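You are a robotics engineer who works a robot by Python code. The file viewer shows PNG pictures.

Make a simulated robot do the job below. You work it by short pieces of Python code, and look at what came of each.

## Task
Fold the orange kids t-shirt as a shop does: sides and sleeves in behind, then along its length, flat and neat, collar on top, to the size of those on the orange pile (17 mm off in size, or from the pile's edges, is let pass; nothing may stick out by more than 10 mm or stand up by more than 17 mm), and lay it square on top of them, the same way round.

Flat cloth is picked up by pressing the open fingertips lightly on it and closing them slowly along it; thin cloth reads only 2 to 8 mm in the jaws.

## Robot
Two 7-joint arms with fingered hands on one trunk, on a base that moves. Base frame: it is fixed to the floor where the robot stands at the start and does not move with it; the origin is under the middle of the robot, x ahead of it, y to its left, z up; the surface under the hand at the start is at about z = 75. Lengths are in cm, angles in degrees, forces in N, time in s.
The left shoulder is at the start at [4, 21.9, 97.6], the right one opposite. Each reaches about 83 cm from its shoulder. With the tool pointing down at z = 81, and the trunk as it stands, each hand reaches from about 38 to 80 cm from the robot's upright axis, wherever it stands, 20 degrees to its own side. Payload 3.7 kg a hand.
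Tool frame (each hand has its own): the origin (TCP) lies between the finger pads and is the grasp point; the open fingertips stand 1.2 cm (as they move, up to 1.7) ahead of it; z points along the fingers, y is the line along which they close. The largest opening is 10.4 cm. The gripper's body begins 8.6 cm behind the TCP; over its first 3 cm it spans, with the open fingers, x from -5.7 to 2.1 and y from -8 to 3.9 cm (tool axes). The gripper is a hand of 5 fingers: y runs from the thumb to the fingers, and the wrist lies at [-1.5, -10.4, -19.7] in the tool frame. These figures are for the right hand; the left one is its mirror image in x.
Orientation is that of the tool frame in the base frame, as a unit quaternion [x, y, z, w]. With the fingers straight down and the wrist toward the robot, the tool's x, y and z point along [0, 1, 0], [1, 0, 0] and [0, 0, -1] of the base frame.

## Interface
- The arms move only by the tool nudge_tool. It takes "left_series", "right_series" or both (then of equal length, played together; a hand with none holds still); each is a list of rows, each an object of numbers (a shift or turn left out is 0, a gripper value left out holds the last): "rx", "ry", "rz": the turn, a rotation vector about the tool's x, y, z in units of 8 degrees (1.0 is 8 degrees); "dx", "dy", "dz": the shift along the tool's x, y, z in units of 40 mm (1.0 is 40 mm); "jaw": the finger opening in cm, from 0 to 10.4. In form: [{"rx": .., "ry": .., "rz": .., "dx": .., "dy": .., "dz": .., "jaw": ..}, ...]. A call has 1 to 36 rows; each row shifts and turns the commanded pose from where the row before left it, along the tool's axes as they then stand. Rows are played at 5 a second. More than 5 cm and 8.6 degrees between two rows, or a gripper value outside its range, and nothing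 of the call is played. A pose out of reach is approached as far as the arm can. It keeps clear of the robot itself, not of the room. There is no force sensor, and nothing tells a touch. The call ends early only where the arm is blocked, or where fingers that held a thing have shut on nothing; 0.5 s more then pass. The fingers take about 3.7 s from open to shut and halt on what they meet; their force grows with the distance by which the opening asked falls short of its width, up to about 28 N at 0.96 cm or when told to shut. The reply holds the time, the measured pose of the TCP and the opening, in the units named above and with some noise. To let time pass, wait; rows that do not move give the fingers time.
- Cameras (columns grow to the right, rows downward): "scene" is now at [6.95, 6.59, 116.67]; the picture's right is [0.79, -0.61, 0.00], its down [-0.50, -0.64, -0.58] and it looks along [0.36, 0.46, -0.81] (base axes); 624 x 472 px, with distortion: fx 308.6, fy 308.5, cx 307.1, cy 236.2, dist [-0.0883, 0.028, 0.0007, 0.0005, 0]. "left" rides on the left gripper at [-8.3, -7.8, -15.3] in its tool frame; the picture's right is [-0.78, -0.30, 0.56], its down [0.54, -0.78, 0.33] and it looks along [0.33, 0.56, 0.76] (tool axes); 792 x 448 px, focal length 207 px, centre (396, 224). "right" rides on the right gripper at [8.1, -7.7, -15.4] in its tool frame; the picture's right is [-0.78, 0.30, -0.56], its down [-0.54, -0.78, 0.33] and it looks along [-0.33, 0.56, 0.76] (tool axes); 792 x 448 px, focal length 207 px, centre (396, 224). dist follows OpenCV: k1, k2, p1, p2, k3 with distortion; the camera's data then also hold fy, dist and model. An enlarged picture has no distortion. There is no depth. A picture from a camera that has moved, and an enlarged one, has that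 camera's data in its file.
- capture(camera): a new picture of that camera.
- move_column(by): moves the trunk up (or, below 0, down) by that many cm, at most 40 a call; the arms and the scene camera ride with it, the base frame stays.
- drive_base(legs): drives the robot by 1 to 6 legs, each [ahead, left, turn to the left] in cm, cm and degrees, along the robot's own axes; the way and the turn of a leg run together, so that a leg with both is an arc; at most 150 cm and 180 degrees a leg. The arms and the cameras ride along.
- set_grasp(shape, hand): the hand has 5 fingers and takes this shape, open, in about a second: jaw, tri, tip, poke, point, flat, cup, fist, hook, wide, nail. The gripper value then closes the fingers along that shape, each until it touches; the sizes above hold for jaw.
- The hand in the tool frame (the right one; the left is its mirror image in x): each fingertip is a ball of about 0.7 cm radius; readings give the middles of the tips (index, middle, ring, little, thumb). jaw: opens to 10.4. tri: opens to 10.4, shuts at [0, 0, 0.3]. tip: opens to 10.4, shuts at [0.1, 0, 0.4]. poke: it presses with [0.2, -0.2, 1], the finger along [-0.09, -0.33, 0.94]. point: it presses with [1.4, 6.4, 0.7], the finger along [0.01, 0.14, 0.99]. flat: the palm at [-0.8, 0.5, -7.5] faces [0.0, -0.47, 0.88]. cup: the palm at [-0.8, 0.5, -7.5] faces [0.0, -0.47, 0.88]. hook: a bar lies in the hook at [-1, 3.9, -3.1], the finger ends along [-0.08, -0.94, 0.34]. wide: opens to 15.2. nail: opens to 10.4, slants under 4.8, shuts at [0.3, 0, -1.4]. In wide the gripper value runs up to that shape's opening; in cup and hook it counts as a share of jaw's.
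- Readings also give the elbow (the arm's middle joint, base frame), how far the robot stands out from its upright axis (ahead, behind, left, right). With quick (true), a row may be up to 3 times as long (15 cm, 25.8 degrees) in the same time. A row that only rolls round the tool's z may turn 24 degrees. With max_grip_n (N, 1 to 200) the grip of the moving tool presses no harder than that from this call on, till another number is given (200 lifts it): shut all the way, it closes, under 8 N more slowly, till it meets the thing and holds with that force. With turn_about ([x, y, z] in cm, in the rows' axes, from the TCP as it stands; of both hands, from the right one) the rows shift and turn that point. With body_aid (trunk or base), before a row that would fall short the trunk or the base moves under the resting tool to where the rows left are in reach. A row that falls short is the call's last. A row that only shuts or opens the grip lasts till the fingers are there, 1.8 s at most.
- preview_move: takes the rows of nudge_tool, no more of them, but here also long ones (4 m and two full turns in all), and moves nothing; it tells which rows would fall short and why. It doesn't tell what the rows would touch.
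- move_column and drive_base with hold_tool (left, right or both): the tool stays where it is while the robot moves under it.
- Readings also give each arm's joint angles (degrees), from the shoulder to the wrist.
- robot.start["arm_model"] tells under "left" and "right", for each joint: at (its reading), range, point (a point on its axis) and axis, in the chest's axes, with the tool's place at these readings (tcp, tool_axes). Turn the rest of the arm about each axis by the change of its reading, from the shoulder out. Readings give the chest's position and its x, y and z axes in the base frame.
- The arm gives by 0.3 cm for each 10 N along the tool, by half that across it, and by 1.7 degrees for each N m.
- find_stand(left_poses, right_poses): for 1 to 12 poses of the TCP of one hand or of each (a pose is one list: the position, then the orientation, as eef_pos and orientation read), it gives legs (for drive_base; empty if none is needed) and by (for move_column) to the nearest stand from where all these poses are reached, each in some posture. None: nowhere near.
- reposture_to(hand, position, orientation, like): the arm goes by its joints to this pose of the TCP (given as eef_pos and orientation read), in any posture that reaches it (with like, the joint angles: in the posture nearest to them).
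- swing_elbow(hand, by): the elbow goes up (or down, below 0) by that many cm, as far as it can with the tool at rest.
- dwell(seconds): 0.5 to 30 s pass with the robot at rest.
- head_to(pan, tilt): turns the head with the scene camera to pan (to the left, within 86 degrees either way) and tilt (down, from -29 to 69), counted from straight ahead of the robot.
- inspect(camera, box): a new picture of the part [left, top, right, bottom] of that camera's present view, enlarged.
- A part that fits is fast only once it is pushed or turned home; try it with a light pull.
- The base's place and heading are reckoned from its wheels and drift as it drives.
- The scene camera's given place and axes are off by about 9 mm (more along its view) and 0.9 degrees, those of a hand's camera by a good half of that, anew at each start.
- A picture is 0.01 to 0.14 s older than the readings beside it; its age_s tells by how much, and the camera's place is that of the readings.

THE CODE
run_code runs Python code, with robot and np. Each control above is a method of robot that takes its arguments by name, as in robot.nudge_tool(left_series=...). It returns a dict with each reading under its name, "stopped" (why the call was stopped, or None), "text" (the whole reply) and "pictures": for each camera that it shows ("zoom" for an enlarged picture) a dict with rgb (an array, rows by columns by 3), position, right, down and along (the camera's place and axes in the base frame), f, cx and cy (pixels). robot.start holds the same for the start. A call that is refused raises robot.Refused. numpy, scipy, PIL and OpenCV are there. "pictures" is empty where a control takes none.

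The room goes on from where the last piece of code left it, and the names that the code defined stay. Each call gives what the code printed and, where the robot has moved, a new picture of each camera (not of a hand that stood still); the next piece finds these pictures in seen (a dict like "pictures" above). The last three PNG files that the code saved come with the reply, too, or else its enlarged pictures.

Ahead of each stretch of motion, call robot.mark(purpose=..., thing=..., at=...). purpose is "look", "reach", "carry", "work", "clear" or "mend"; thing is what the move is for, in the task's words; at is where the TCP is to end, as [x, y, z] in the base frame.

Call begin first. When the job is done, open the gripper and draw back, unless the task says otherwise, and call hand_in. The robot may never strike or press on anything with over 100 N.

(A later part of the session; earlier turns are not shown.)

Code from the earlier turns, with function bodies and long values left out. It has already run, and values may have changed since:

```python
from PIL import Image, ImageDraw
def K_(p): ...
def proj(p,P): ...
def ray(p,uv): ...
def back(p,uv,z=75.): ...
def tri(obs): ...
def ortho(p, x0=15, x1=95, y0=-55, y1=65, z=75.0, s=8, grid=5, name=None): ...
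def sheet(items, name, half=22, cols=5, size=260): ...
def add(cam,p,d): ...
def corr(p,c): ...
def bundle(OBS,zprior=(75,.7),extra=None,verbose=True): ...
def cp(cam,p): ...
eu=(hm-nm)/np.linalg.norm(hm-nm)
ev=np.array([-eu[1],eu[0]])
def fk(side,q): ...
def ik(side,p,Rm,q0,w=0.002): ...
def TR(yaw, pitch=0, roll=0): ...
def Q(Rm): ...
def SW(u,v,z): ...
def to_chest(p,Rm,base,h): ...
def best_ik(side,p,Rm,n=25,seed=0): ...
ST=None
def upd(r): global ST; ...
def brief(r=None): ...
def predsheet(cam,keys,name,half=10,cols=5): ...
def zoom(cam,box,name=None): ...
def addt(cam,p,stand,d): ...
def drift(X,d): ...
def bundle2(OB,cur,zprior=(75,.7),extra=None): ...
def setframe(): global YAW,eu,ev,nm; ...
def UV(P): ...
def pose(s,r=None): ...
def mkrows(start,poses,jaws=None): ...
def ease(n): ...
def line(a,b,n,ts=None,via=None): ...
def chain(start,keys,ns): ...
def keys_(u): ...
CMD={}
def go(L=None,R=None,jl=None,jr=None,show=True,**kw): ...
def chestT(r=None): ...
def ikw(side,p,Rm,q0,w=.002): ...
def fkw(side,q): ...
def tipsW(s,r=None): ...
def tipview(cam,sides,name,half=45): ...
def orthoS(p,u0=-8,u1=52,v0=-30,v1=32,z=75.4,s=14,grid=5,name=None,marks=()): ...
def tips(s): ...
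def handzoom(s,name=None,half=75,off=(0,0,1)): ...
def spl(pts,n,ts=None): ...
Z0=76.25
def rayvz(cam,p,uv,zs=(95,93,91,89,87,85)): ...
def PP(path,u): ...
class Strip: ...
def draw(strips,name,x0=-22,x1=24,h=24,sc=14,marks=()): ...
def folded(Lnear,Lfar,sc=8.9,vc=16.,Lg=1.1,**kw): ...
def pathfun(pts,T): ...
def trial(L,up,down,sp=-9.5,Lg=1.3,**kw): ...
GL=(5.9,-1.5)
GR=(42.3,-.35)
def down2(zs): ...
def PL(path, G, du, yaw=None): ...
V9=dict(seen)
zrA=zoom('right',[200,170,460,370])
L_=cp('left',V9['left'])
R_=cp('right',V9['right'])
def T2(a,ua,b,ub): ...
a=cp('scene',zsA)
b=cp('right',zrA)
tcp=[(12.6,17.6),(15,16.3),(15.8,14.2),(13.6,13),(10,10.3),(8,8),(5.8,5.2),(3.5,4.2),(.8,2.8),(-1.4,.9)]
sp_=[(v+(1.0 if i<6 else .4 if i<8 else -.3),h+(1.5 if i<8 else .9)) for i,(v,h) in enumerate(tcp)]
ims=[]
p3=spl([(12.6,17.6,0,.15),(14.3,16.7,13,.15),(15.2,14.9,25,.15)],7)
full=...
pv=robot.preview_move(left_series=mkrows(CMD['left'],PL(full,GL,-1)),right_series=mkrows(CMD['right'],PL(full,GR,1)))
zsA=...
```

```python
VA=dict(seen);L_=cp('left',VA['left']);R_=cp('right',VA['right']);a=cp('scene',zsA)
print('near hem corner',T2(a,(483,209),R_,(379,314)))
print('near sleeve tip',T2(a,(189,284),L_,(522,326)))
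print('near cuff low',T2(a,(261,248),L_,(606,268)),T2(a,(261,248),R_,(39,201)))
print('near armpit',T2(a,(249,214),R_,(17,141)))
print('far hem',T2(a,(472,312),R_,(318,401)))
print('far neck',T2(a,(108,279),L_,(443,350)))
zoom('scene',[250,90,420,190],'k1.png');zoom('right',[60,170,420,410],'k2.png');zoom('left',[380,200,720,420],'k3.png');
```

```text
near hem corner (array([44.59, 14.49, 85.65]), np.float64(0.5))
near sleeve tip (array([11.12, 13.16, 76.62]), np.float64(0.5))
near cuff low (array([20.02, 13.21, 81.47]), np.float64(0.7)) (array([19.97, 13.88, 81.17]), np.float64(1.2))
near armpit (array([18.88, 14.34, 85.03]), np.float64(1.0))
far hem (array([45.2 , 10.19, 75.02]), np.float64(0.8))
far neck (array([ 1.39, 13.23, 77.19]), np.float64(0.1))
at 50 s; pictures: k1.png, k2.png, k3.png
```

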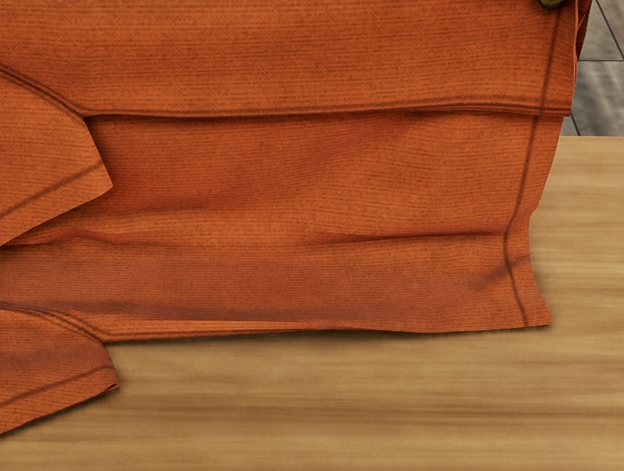

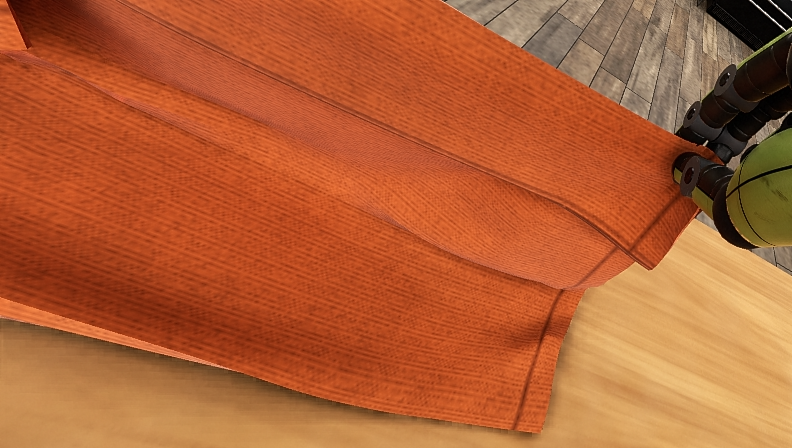

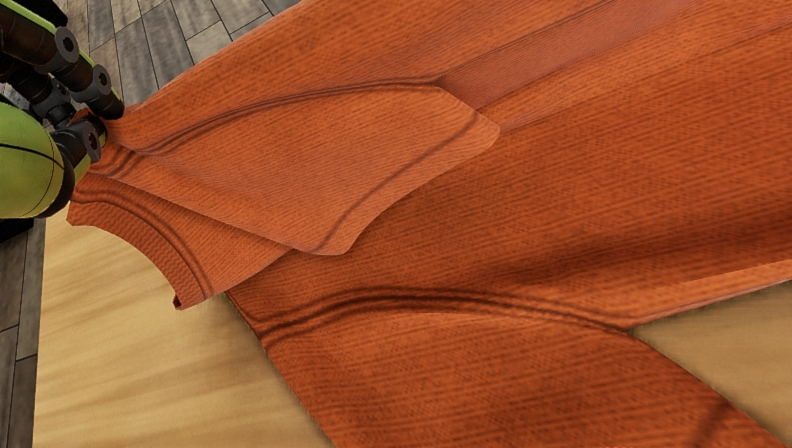

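```python
p4=spl([(15.2,14.9,25,.15),(14.6,13.8,25,.15),(12.5,12.7,25,.15),(9.6,10.6,25,.15),(7.6,8.5,25,.15),(5.6,6.1,25,.15)],12)
go(PL(p4,GL,-1),PL(p4,GR,1),show=False)
zsA=zoom('scene',[140,70,480,250],'k3.png')
```

```text
left uvz [ 5.79  5.   82.44] err [-0.02 -0.04  0.09] [-0.19  0.19  0.13] open 0.22
right uvz [42.58  6.09 82.44] err [-0.05 -0.15  0.09] [0.01 0.22 0.01] open 0.35
at 54 s; pictures: scene, right, left, k3.png
```

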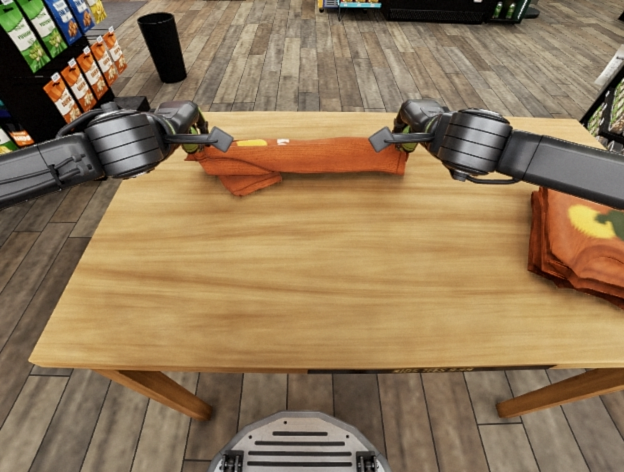

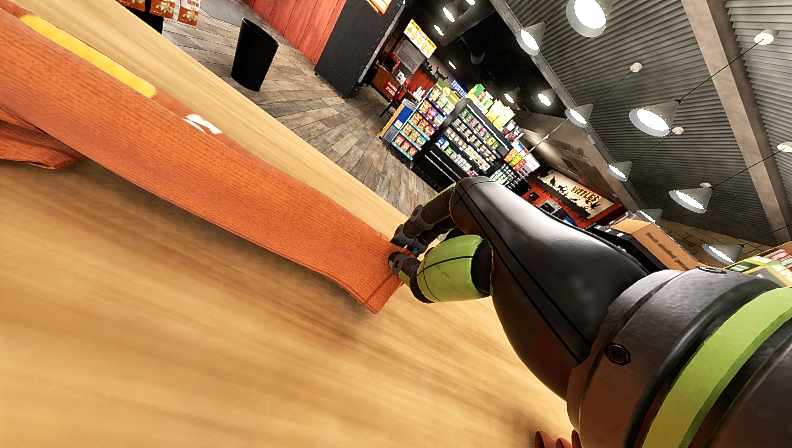

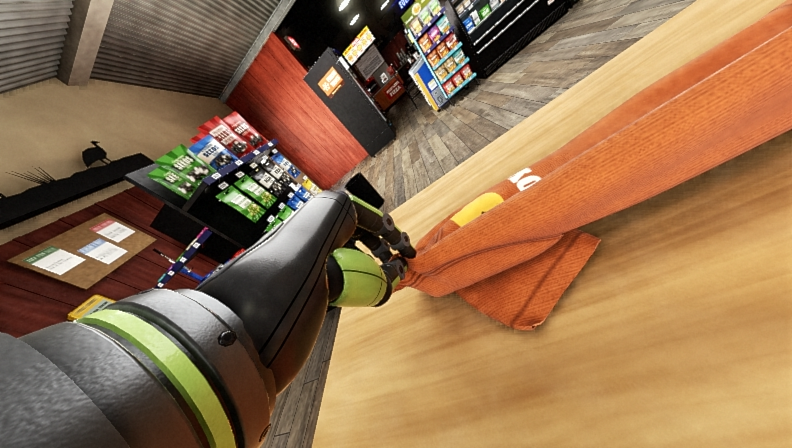

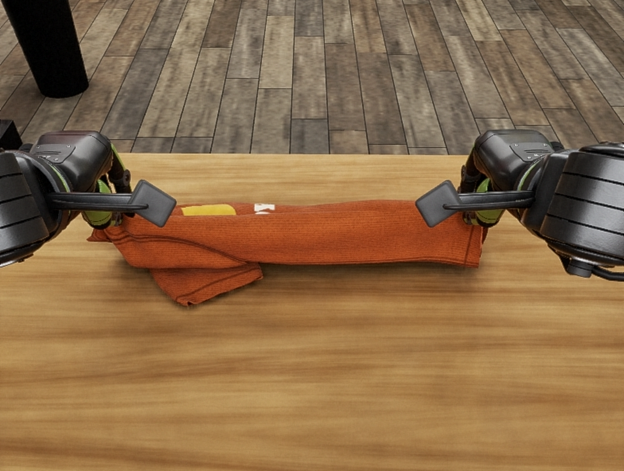

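```python
p5=spl([(5.6,6.1,25,.15),(5.1,4.8,25,.15),(3.8,4.1,25,.15),(1.8,3.3,25,.15),(0,2.2,25,.15),(-1.3,1.0,25,.15)],10)
go(PL(p5,GL,-1),PL(p5,GR,1),show=False)
VB={c:robot.capture(camera=c)['pictures'][c] for c in('scene','left','right')}
zsB=zoom('scene',[160,110,440,260],'k3.png')
A=orthoS(cp('scene',zsB),-4,50,-8,22,z=76.3,s=20,grid=2)
B=np.hstack([orthoS(cp('left',VB['left']),-4,24,-8,22,z=76.3,s=20,grid=2),orthoS(cp('right',VB['right']),24,50,-8,22,z=76.3,s=20,grid=2)])
Image.fromarray(np.vstack([A,B])).save('k1.png')
```

```text
left uvz [ 5.78 -1.9  77.34] err [-0.01 -0.03  0.09] [-0.19  0.19  0.13] open 0.22
right uvz [42.54 -0.8  77.35] err [-0.05 -0.1   0.1 ] [-0.03  0.13 -0.17] open 0.35
at 56 s; pictures: scene, right, left, k3.png, k1.png
```

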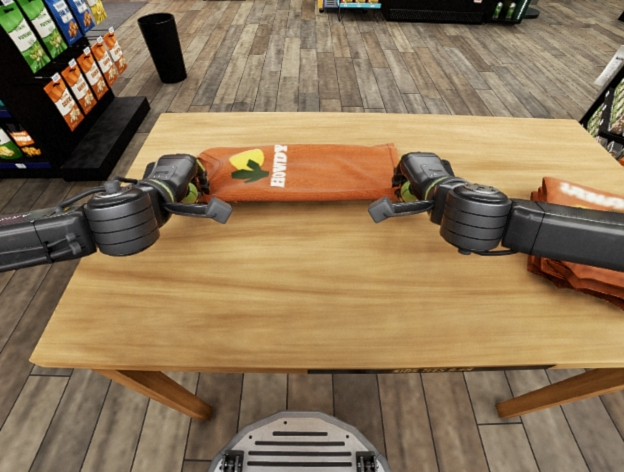

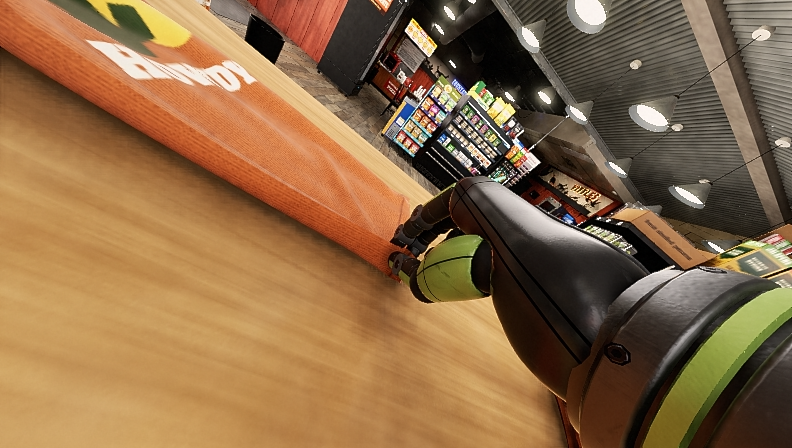

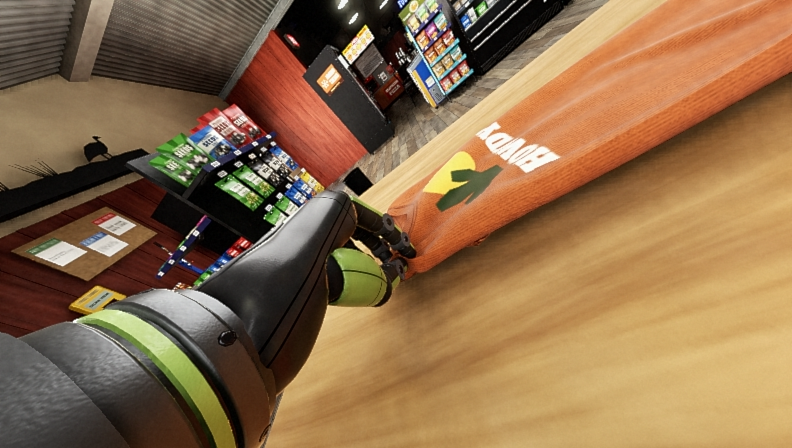

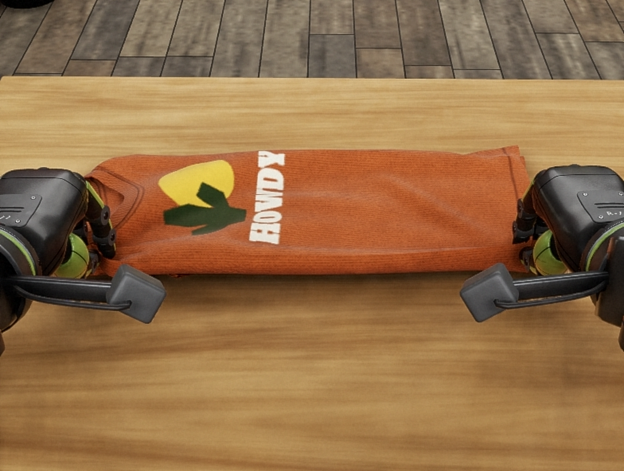

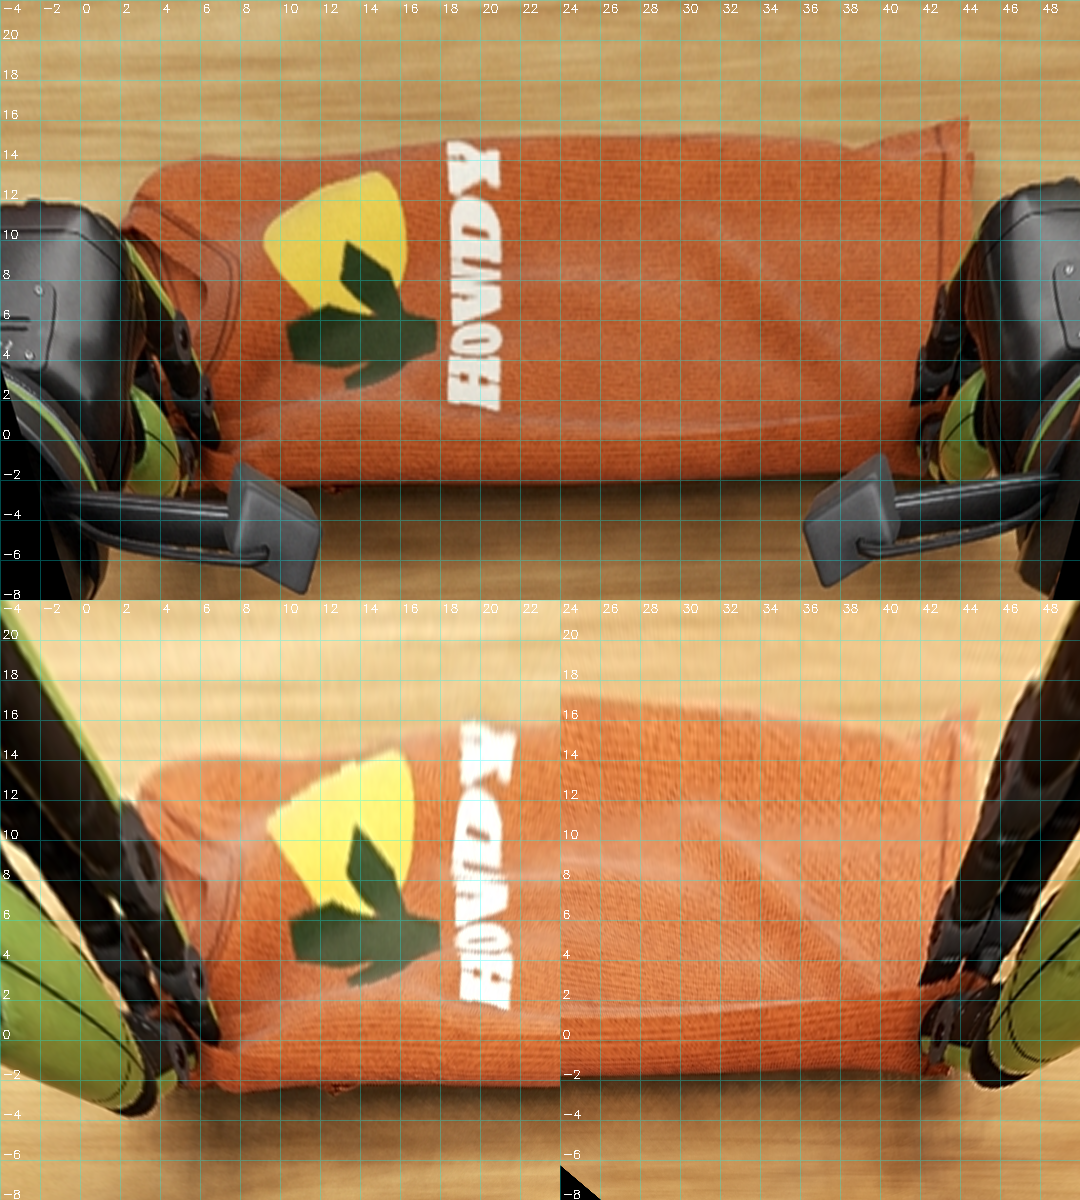

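```python
def ortho_pt(p,u,v,z): return proj(p,SW(u,v,z))
a=cp('scene',zsB);L_=cp('left',VB['left']);R_=cp('right',VB['right'])
def tri_o(a,xa,b,xb,z=76.3,s=20,u0=-4,v1=22):
    ua=ortho_pt(a,u0+xa[0]/s,v1-xa[1]/s,z);ub=ortho_pt(b,u0+xb[0]/s,v1-xb[1]/s,z);return T2(a,ua,b,ub)
for n,xa,xb in(('H top-left',(448,406),(457,1003-600)),('H bottom',(500,410),(510,1009-600)),('Y top',(447,143),(461,721-600)),('Y foot',(499,150),(516,729-600)),('cactus arm',(345,240),(356,825-600)),('cactus base',(436,317),(440,920-600)),('cactus tip',(286,322),(290,918-600)),('sun top',(375,171),(398,750-600)),('cactus arm2',(345,388),(349,985-600))):
    print(n,tri_o(a,xa,L_,xb))
zoom('left',[380,100,620,290],'k1.png');zoom('right',[20,0,430,290],'k2.png');
```

```text
H top-left (array([18.55,  0.74, 77.16]), np.float64(0.2))
H bottom (array([21.09,  0.63, 77.05]), np.float64(0.5))
Y top (array([18.59, 13.08, 77.51]), np.float64(0.4))
Y foot (array([21.1 , 12.78, 77.49]), np.float64(0.4))
cactus arm (array([13.78,  8.06, 77.71]), np.float64(1.0))
cactus base (array([17.9 ,  5.73, 76.56]), np.float64(0.9))
cactus tip (array([10.63,  5.04, 76.98]), np.float64(0.8))
sun top (array([15.5 , 10.49, 78.23]), np.float64(2.3))
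cactus arm2 (array([13.49,  1.73, 77.06]), np.float64(0.3))
at 56 s; pictures: k1.png, k2.png
```

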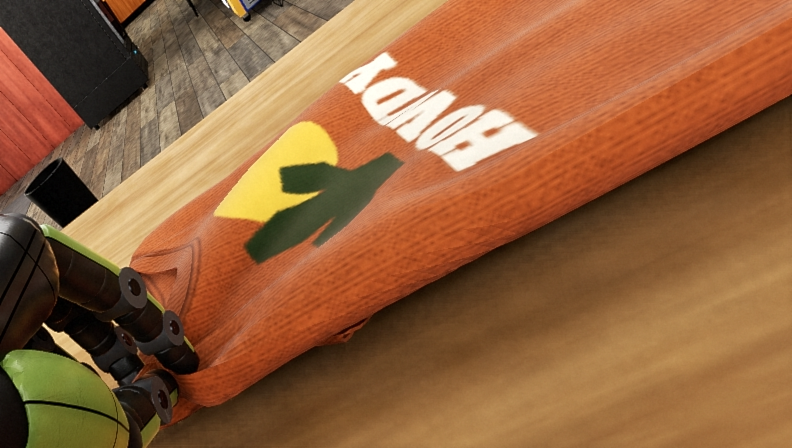

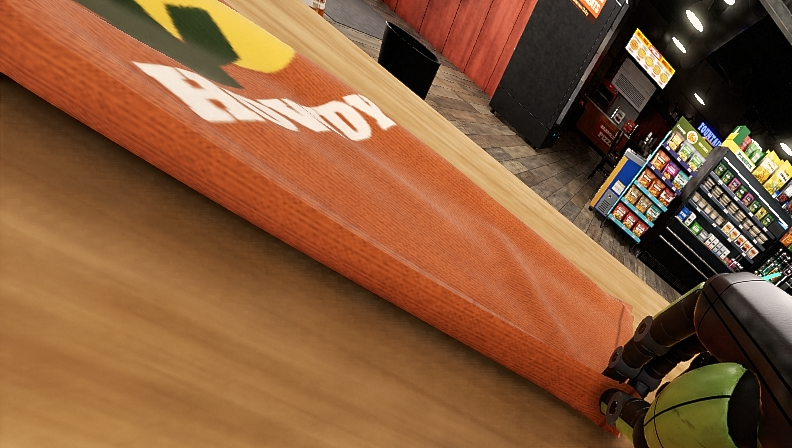

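```python
def shift(P,du=0,dv=0,dz=0): return (P[0]+np.r_[du*eu+dv*ev,dz],P[1])
go(line(CMD['left'],shift(CMD['left'],0,-1.9,-.1),5),line(CMD['right'],shift(CMD['right'],0,-1.3,-.1),5),show=False)
def views(z=76.8,name='k1.png',u0=-4,u1=50,v0=-8,v1=22,box=[160,110,440,260]):
    global VB,zsB
    VB={c:robot.capture(camera=c)['pictures'][c] for c in('scene','left','right')}
    zsB=zoom('scene',box,'k3.png')
    A=orthoS(cp('scene',zsB),u0,u1,v0,v1,z=z,s=20,grid=2)
    B=np.hstack([orthoS(cp('left',VB['left']),u0,24,v0,v1,z=z,s=20,grid=2),orthoS(cp('right',VB['right']),24,u1,v0,v1,z=z,s=20,grid=2)])
    Image.fromarray(np.vstack([A,B])).save(name)
views(76.3)
zoom('left',[380,100,620,290],'k2.png');
```

```text
left uvz [ 5.74 -3.73 77.26] err [0.04 0.02 0.11] [-0.17  0.04  0.13] open 0.22
right uvz [42.54 -2.13 77.26] err [-0.08 -0.11  0.11] [-0.01 -0.02 -0.17] open 0.35
at 57 s; pictures: scene, right, left, k3.png, k1.png, k2.png
```

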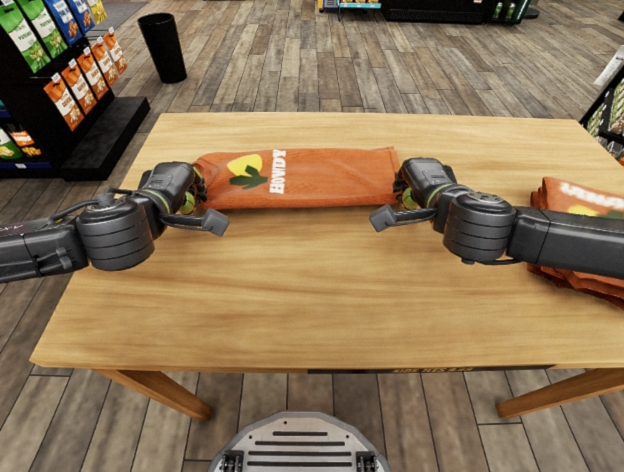

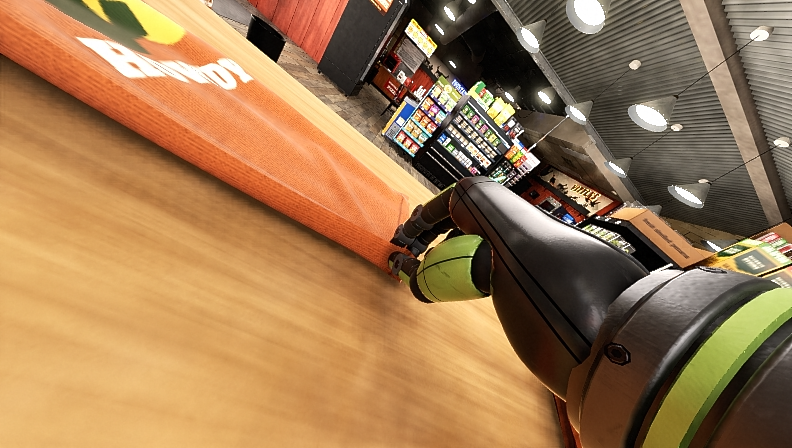

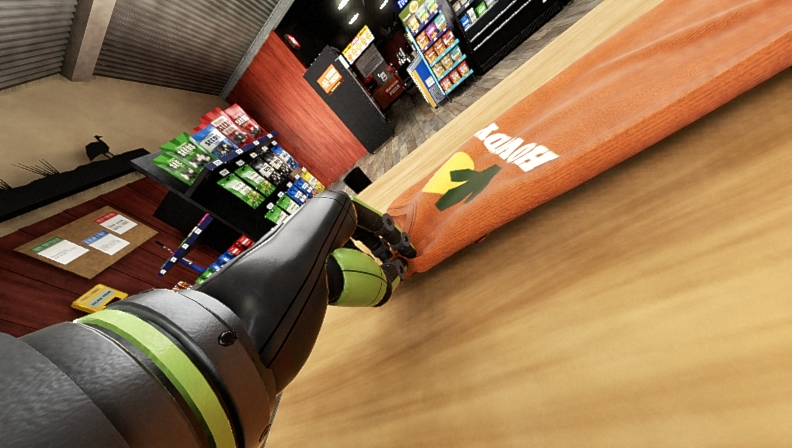

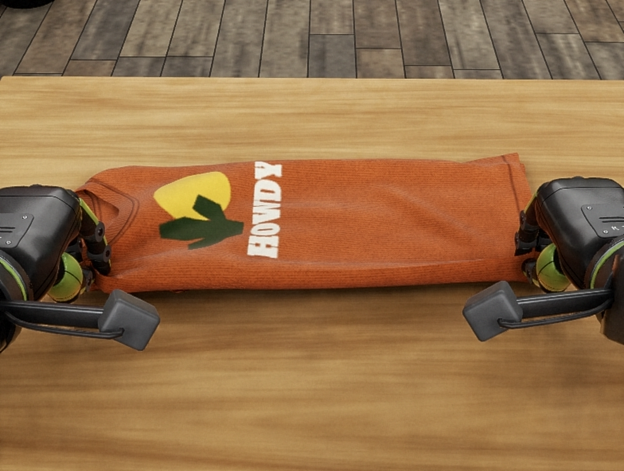

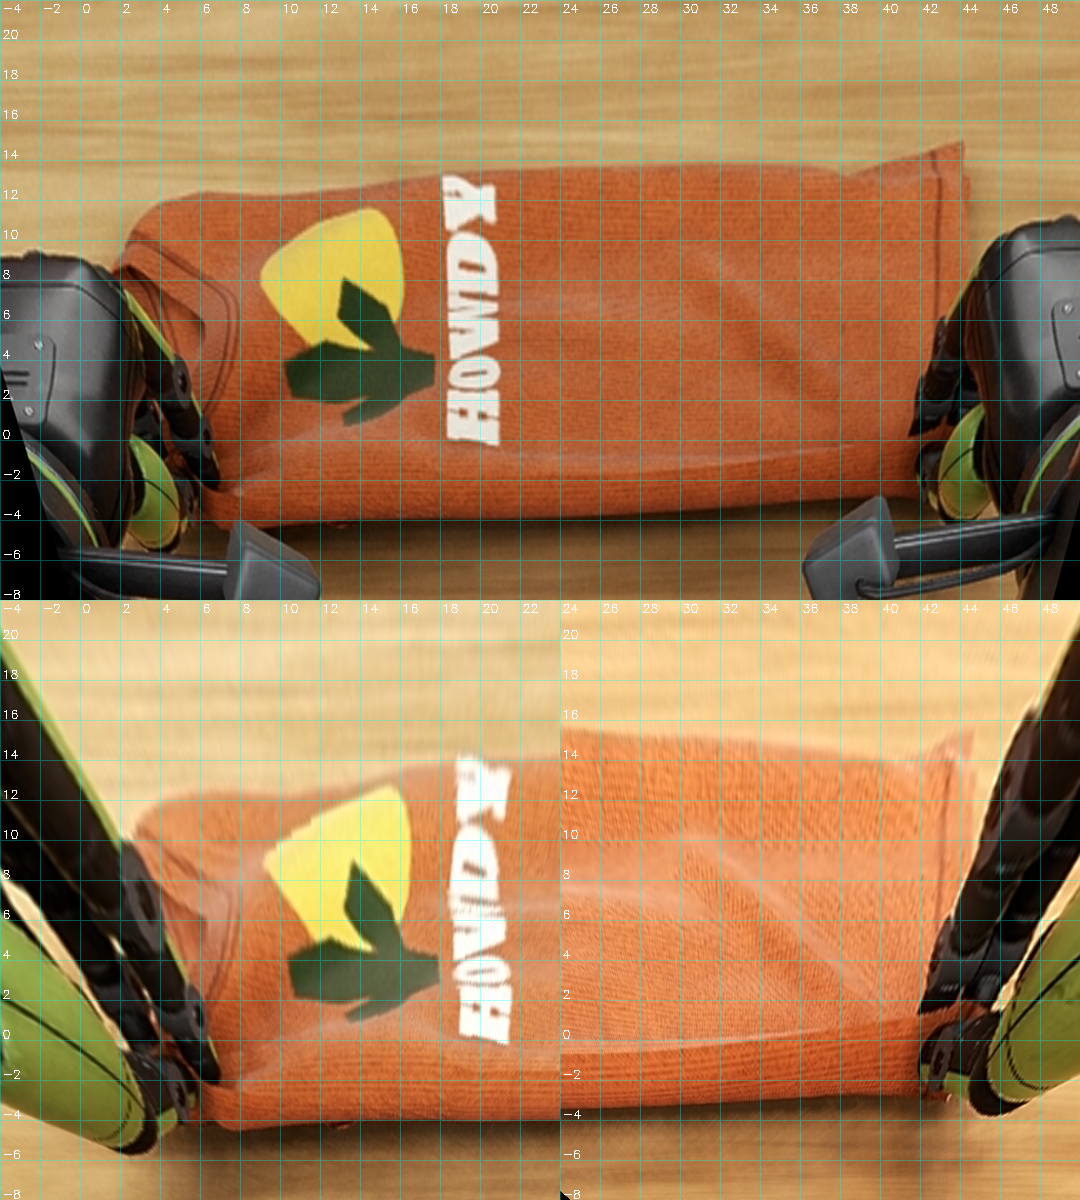

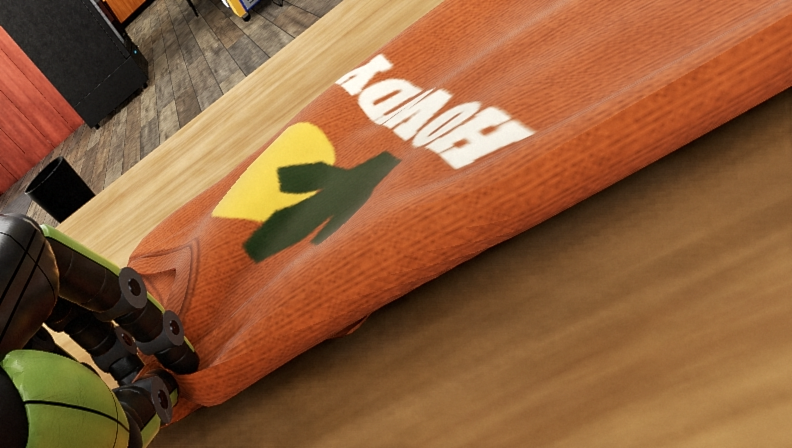

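```python
def state(L,mut,muc,Lg=1.3):
    st=folded(L,L,Lg=Lg,mut=mut,muc=muc);i=np.abs(st.S+9.3).argmin()
    st.run(2.4,pathfun([st.x[i]]+[(-1,3),(3.5,8.5),(9.5,14.5),sp_[0]],2.2),i)
    st.run(4,pathfun([st.x[i]]+sp_[1:]+[(-3.3,1.8)],3.8),i)
    return st,i
def rep(st,tag):
    m=(st.S>0)&(st.S<14);a=st.x[m][:,0].argmax();m2=(st.S<0)&(st.S>-14);b=st.x[m2][:,0].argmin();c=np.interp(0,st.S,st.x[:,0])
    print(tag,'far s %.1f near s %.1f | far %.1f near %.1f centre %.1f tips %.1f %.1f loft %.1f'%(st.S[m][a],st.S[m2][b],st.x[m][a,0]+.18-c,st.x[m2][b,0]-.18-c,c,st.x[0,0]-c,st.x[-1,0]-c,st.x[:,1].max()))
    return st.x[m][a,0]
ims=[]
for mut,muc in((.25,1.2),):
    base_={L:state(L,mut,muc) for L in(16.6,25)}
    for dv,H in((6,13),(5,14.5),(4,16),(7,14.5)):
        row=[]
        for L in base_:
            st,i=base_[L];st=st.copy();vf=rep(st,'  before') if dv==6 else st.x[:,0].max();x0=st.x[i].copy();sn=[st.x.copy()]
            st.run(2.2,pathfun([x0,(x0[0]+2.5,5.5),(vf-dv,H)],2),i);sn.append(st.x.copy())
            f=pathfun([st.x[i],(vf-dv-(H-7)*.85,7),(vf-dv-(H-7)*.85-3.5,5),(vf-dv-(H-7)*.85-8,1.6)],3)
            for k in range(3): st.run(1,lambda t:f(t+k),i);sn.append(st.x.copy())
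            st.run(.6);sn.append(st.x.copy());rep(st,f'{dv},{H},L{L}')
            row.append(draw(sn,None,x0=-14,x1=20,h=18,sc=13))
        ims.append(np.hstack(row))
Image.fromarray(np.vstack(ims)).save('k1.png')
```

```text
before far s 7.8 near s -10.2 | far 7.5 near -9.6 centre 5.8 tips -3.4 -1.2 loft 1.9
6,13,L16.6 far s 8.2 near s -10.2 | far 7.9 near -9.9 centre 3.3 tips -3.5 -0.4 loft 1.3
  before far s 8.2 near s -9.4 | far 7.9 near -9.1 centre 5.6 tips 6.2 -8.8 loft 2.2
6,13,L25 far s 8.6 near s -9.4 | far 8.5 near -9.4 centre 3.3 tips 5.9 -7.7 loft 1.4
5,14.5,L16.6 far s 7.8 near s -10.2 | far 7.5 near -9.9 centre 3.0 tips -3.6 -1.2 loft 1.3
5,14.5,L25 far s 9.0 near s -9.8 | far 8.6 near -9.5 centre 3.2 tips 5.7 -7.5 loft 1.4
4,16,L16.6 far s 7.8 near s -10.2 | far 7.6 near -9.9 centre 2.7 tips -3.6 -1.1 loft 1.3
4,16,L25 far s 9.0 near s -9.8 | far 8.8 near -9.6 centre 3.0 tips 5.5 -7.0 loft 1.4
7,14.5,L16.6 far s 9.4 near s -10.2 | far 9.2 near -9.9 centre 1.0 tips -3.6 2.4 loft 1.4
7,14.5,L25 far s 9.4 near s -9.4 | far 9.3 near -9.3 centre 1.1 tips 5.9 -5.9 loft 1.4
at 57 s; pictures: k1.png
```

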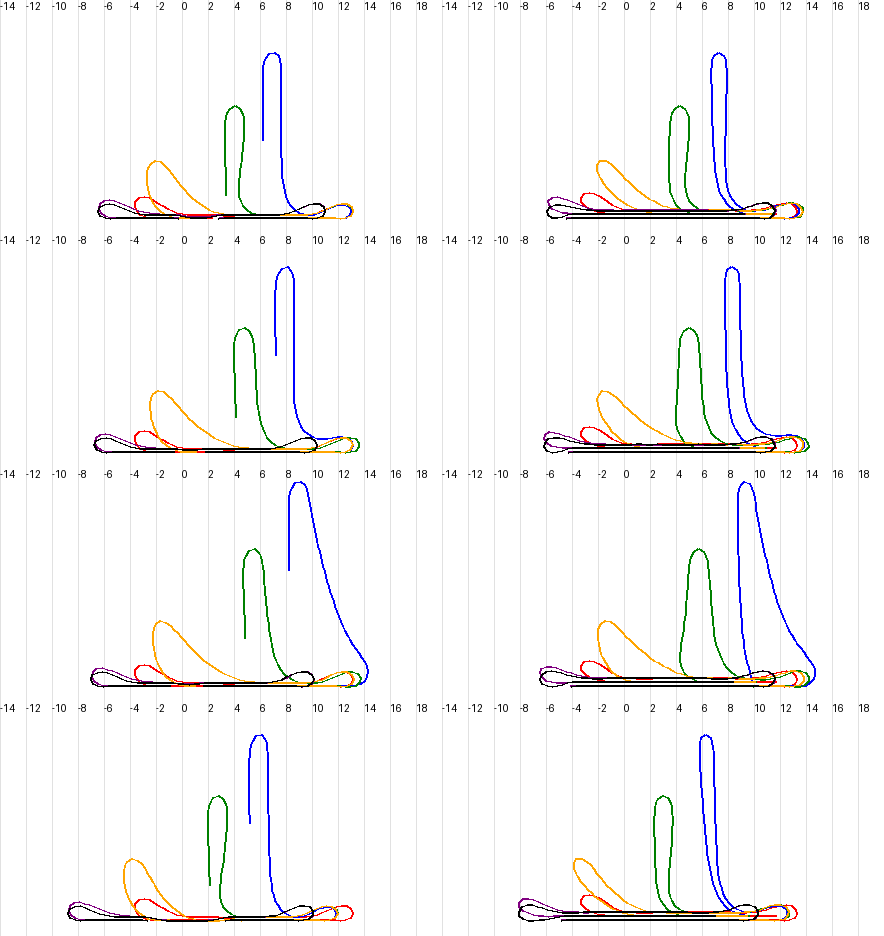

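```python
GL=(5.9,-1.8);GR=(42.3,-.2)
print(UV(CMD['left'][0]),UV(CMD['right'][0]))
v0=float((UV(CMD['left'][0])[1]+UV(CMD['right'][0])[1])/2)
up=spl([(v0,.9,25,.15),(-1.2,3.2,24,.15),(2.6,7.2,23,.15),(7.6,12.2,22,.15),(7.6,13,22,.15),(6.5,12.5,22,.15)],16)
dn=spl([(6.5,12.5,22,.15),(3.8,10,22,.15),(.5,6.8,22,.15),(-1.7,4.7,21,.15),(-3.2,4,20,.15),(-5.2,3.2,19,.15),(-6.8,2.1,18,.15),(-8,.9,18,.15)],18)
full=np.vstack([up,dn])
pv=robot.preview_move(left_series=mkrows(CMD['left'],PL(full,GL,-1)),right_series=mkrows(CMD['right'],PL(full,GR,1)));print(pv['text'][:300])
if pv['text'].startswith('every'):
    robot.mark(purpose='mend',thing='orange t-shirt, lay the near fold again without trapped slack',at=list(SW(5.9,-8.8,Z0+.9)))
    go(PL(up,GL,-1),PL(up,GR,1),show=False)
    zsA=zoom('scene',[140,50,480,240],'k3.png');zoom('left',[380,150,720,420],'k2.png')
```

```text
[ 5.75 -3.77 77.15] [42.45 -2.03 77.15]
every row is in reach
left fingertips at the last pose, as now bent (base frame): [[37.0, 47.1, 77.1], [36.8, 49.3, 77.1], [35.5, 50.6, 77.3], [35.0, 52.0, 78.5], [36.0, 47.9, 77.4]]
right fingertips at the last pose, as now bent (base frame): [[46.7, 13.3, 77.2], [46.8, 11.6, 77.3], [46.7, 9.8, 77.
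left uvz [ 5.78  5.73 88.86] err [ 0.03 -0.02  0.11] [ 0.1  -0.27  0.1 ] open 0.22
right uvz [42.52  7.25 88.83] err [-0.03 -0.08  0.08] [ 0.31 -0.07 -0.27] open 0.35
at 61 s; pictures: scene, right, left, k3.png, k2.png
```

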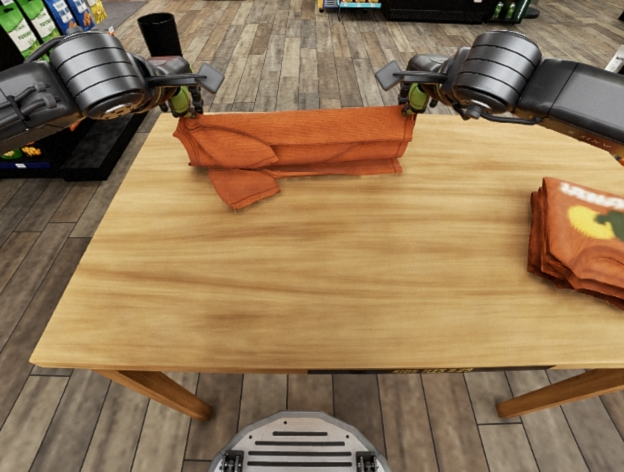

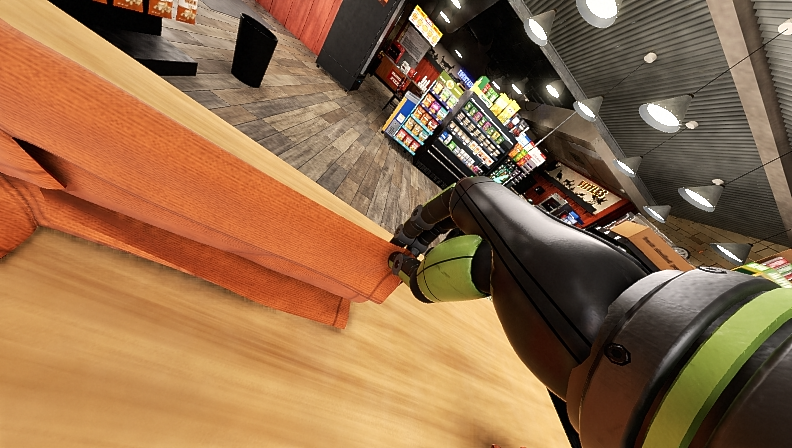

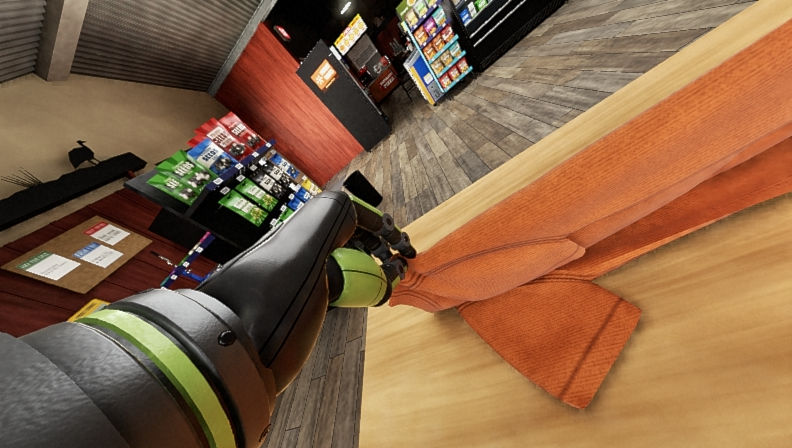

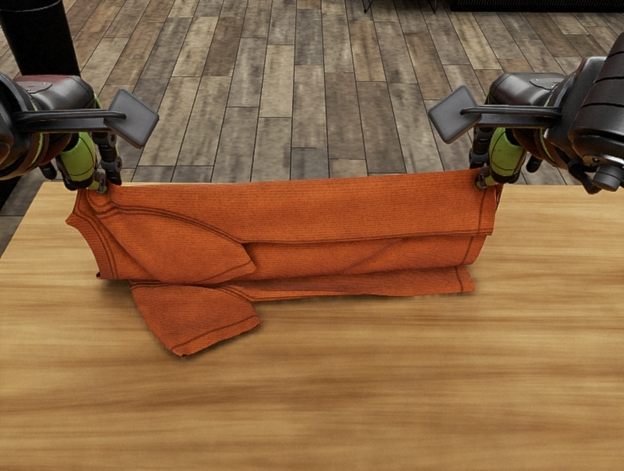

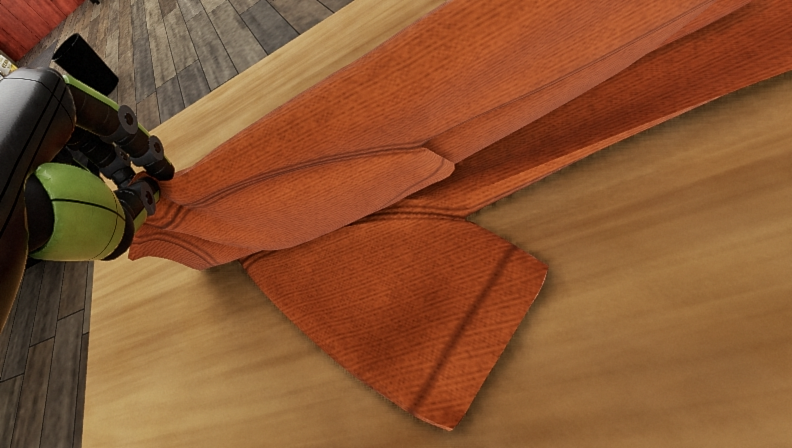

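```python
VC=dict(seen);L_=cp('left',VC['left']);R_=cp('right',VC['right']);a=cp('scene',zsA)
print('far hem corner',T2(a,(474,292),R_,(345,328)))
print('far armpit',T2(a,(252,301),L_,(590,281)),T2(a,(252,301),R_,(38,225)))
print('far cuff low',T2(a,(261,321),L_,(642,311)))
print('far tip',T2(a,(182,356),L_,(581,409)))
print('near cuff low',T2(a,(256,270),L_,(586,252)))
print('near hem corner',T2(a,(492,234),R_,(381,303)))
zoom('scene',[340,95,430,185],'k1.png');zoom('right',[120,190,420,350],'k2.png');zoom('scene',[165,105,295,215],'k3.png');
```

```text
far hem corner (array([45.24,  8.08, 74.41]), np.float64(0.1))
far armpit (array([19.09,  5.08, 75.36]), np.float64(0.8)) (array([19.08,  5.39, 75.24]), np.float64(1.3))
far cuff low (array([20.32,  1.3 , 75.84]), np.float64(1.2))
far tip (array([12.44, -3.59, 75.53]), np.float64(0.8))
near cuff low (array([19.79,  5.79, 79.17]), np.float64(0.6))
near hem corner (array([44.88,  7.39, 82.85]), np.float64(0.1))
at 61 s; pictures: k1.png, k2.png, k3.png
```

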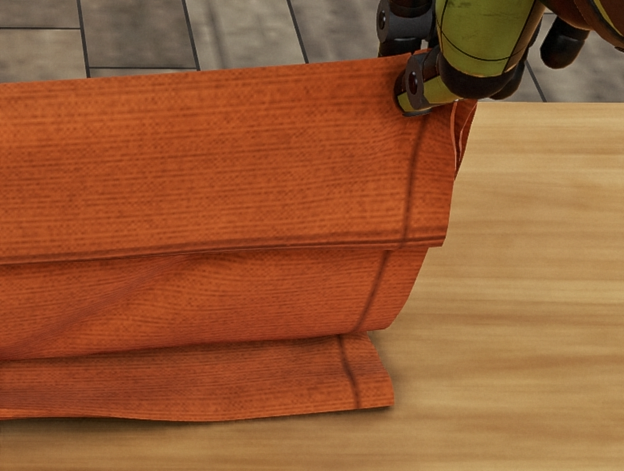

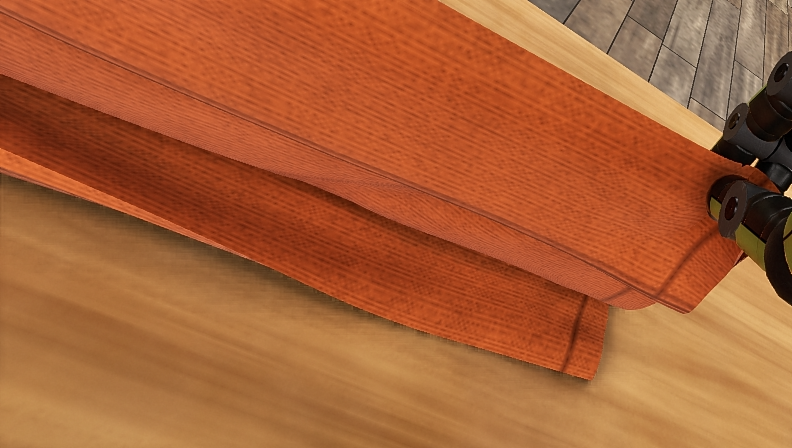

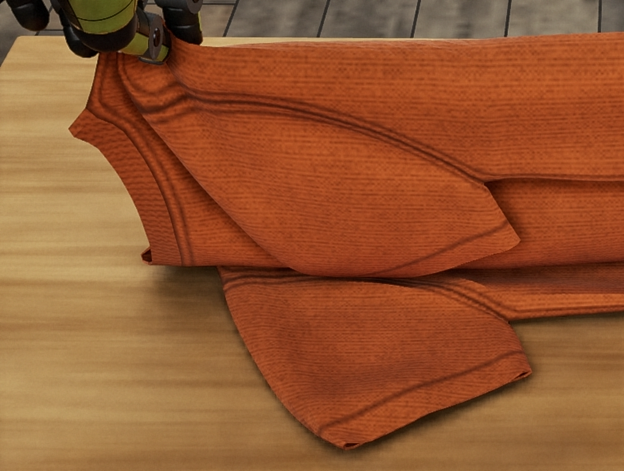

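```python
dn=spl([(6.5,12.5,22,.15),(5.2,12.1,22,.15),(2.8,9.9,22,.15),(-.4,7,22,.15),(-2.4,5.2,21,.15),(-4,4.3,20,.15),(-5.8,3.3,19,.15),(-7.4,2.1,18,.15),(-8.6,.9,18,.15)],20)
pv=robot.preview_move(left_series=mkrows(CMD['left'],PL(dn,GL,-1)),right_series=mkrows(CMD['right'],PL(dn,GR,1)));print(pv['text'][:100])
if pv['text'].startswith('every'):
    go(PL(dn,GL,-1),PL(dn,GR,1),show=False)
    views(76.3,v0=-14,v1=16,box=[150,125,450,285]);zoom('left',[380,100,620,290],'k2.png');
```

```text
every row is in reach
left fingertips at the last pose, as now bent (base frame): [[36.4, 46.9, 77.1
left uvz [ 5.82 -9.4  77.27] err [ 0.02 -0.06  0.12] [-0.13 -0.4   0.14] open 0.22
right uvz [42.55 -7.88 77.28] err [-0.05 -0.11  0.13] [ 0.18 -0.19  0.1 ] open 0.35
at 66 s; pictures: scene, right, left, k3.png, k1.png, k2.png
```

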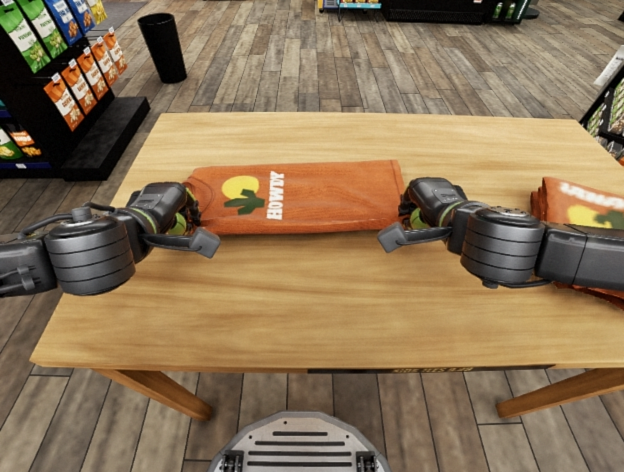

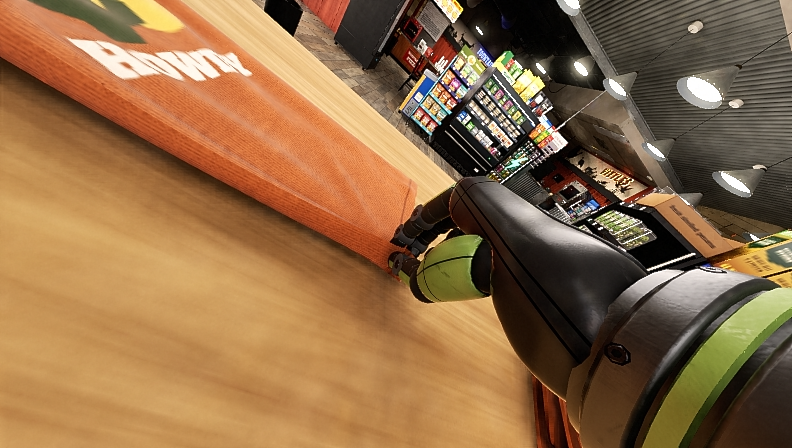

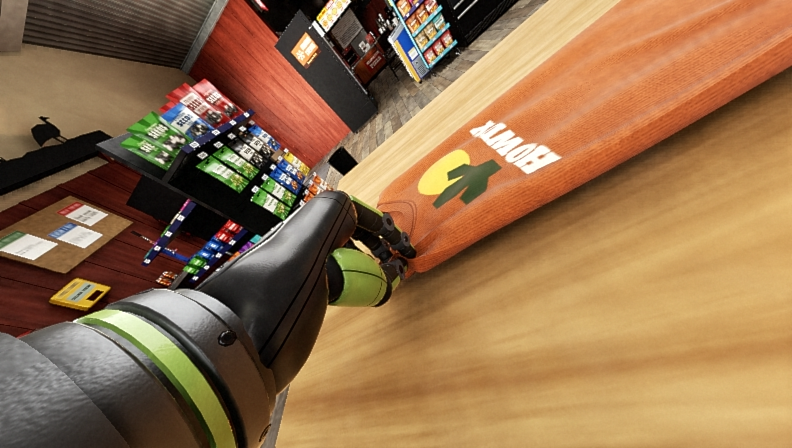

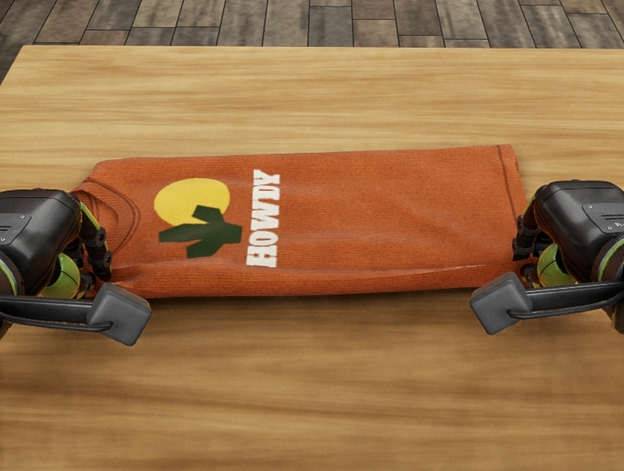

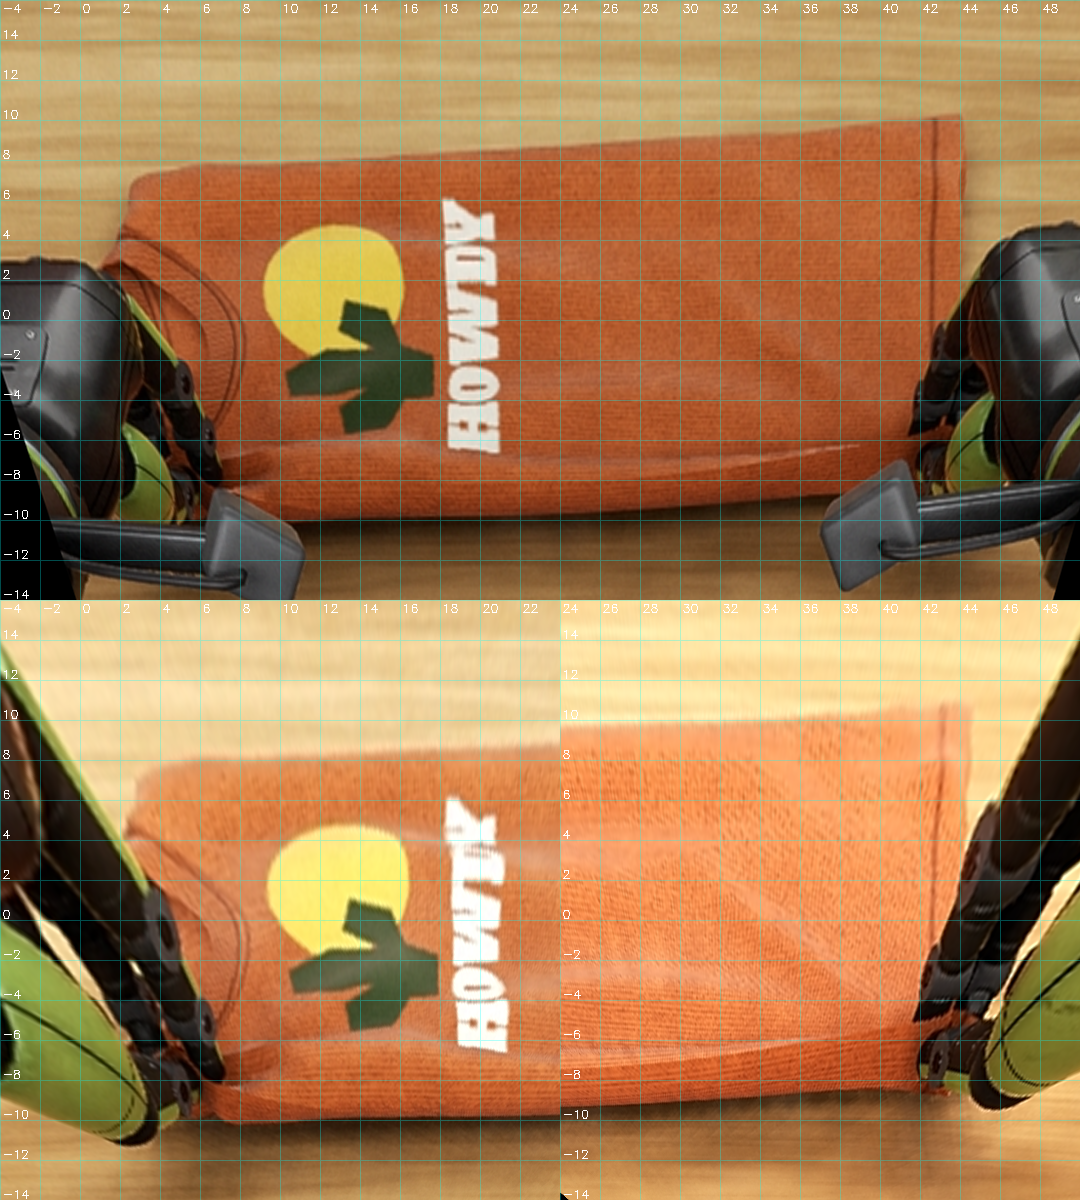

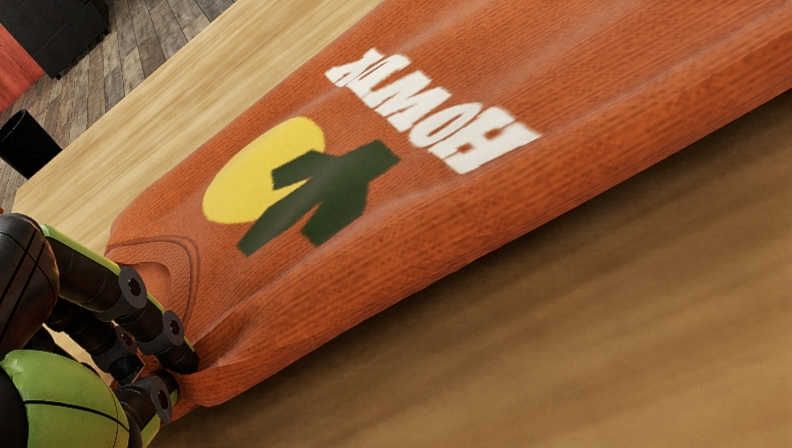

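```python
robot.mark(purpose='clear',thing='orange t-shirt, near fold',at=list(SW(5.9,-10,83)))
rel=[(-8.6,.95,18,.15),(-8.8,1.1,18,.15),(-9.1,1.3,18,.15),(-9.4,1.55,17,.15),(-9.6,1.9,16,.15),(-9.7,2.6,14,.15),(-9.7,3.8,11,.15),(-9.5,5.4,8,.15),(-9.2,7,5,.15)]
j=[1.3,1.9,2.5,3.1,3.7,4.4,4.4,4.4,4.4]
go(PL(rel,GL,-1),PL(rel,GR,1),j,j,show=False)
views(76.3,v0=-14,v1=16,box=[150,125,450,285])
```

```text
left uvz [ 5.78 -9.97 83.23] err [ 0.03 -0.02 -0.02] [ 0.27 -0.12  0.25] open 4.32
right uvz [42.54 -8.52 83.32] err [-0.1  -0.12  0.07] [ 0.19 -0.04 -0.16] open 4.35
at 69 s; pictures: scene, right, left, k3.png, k1.png
```

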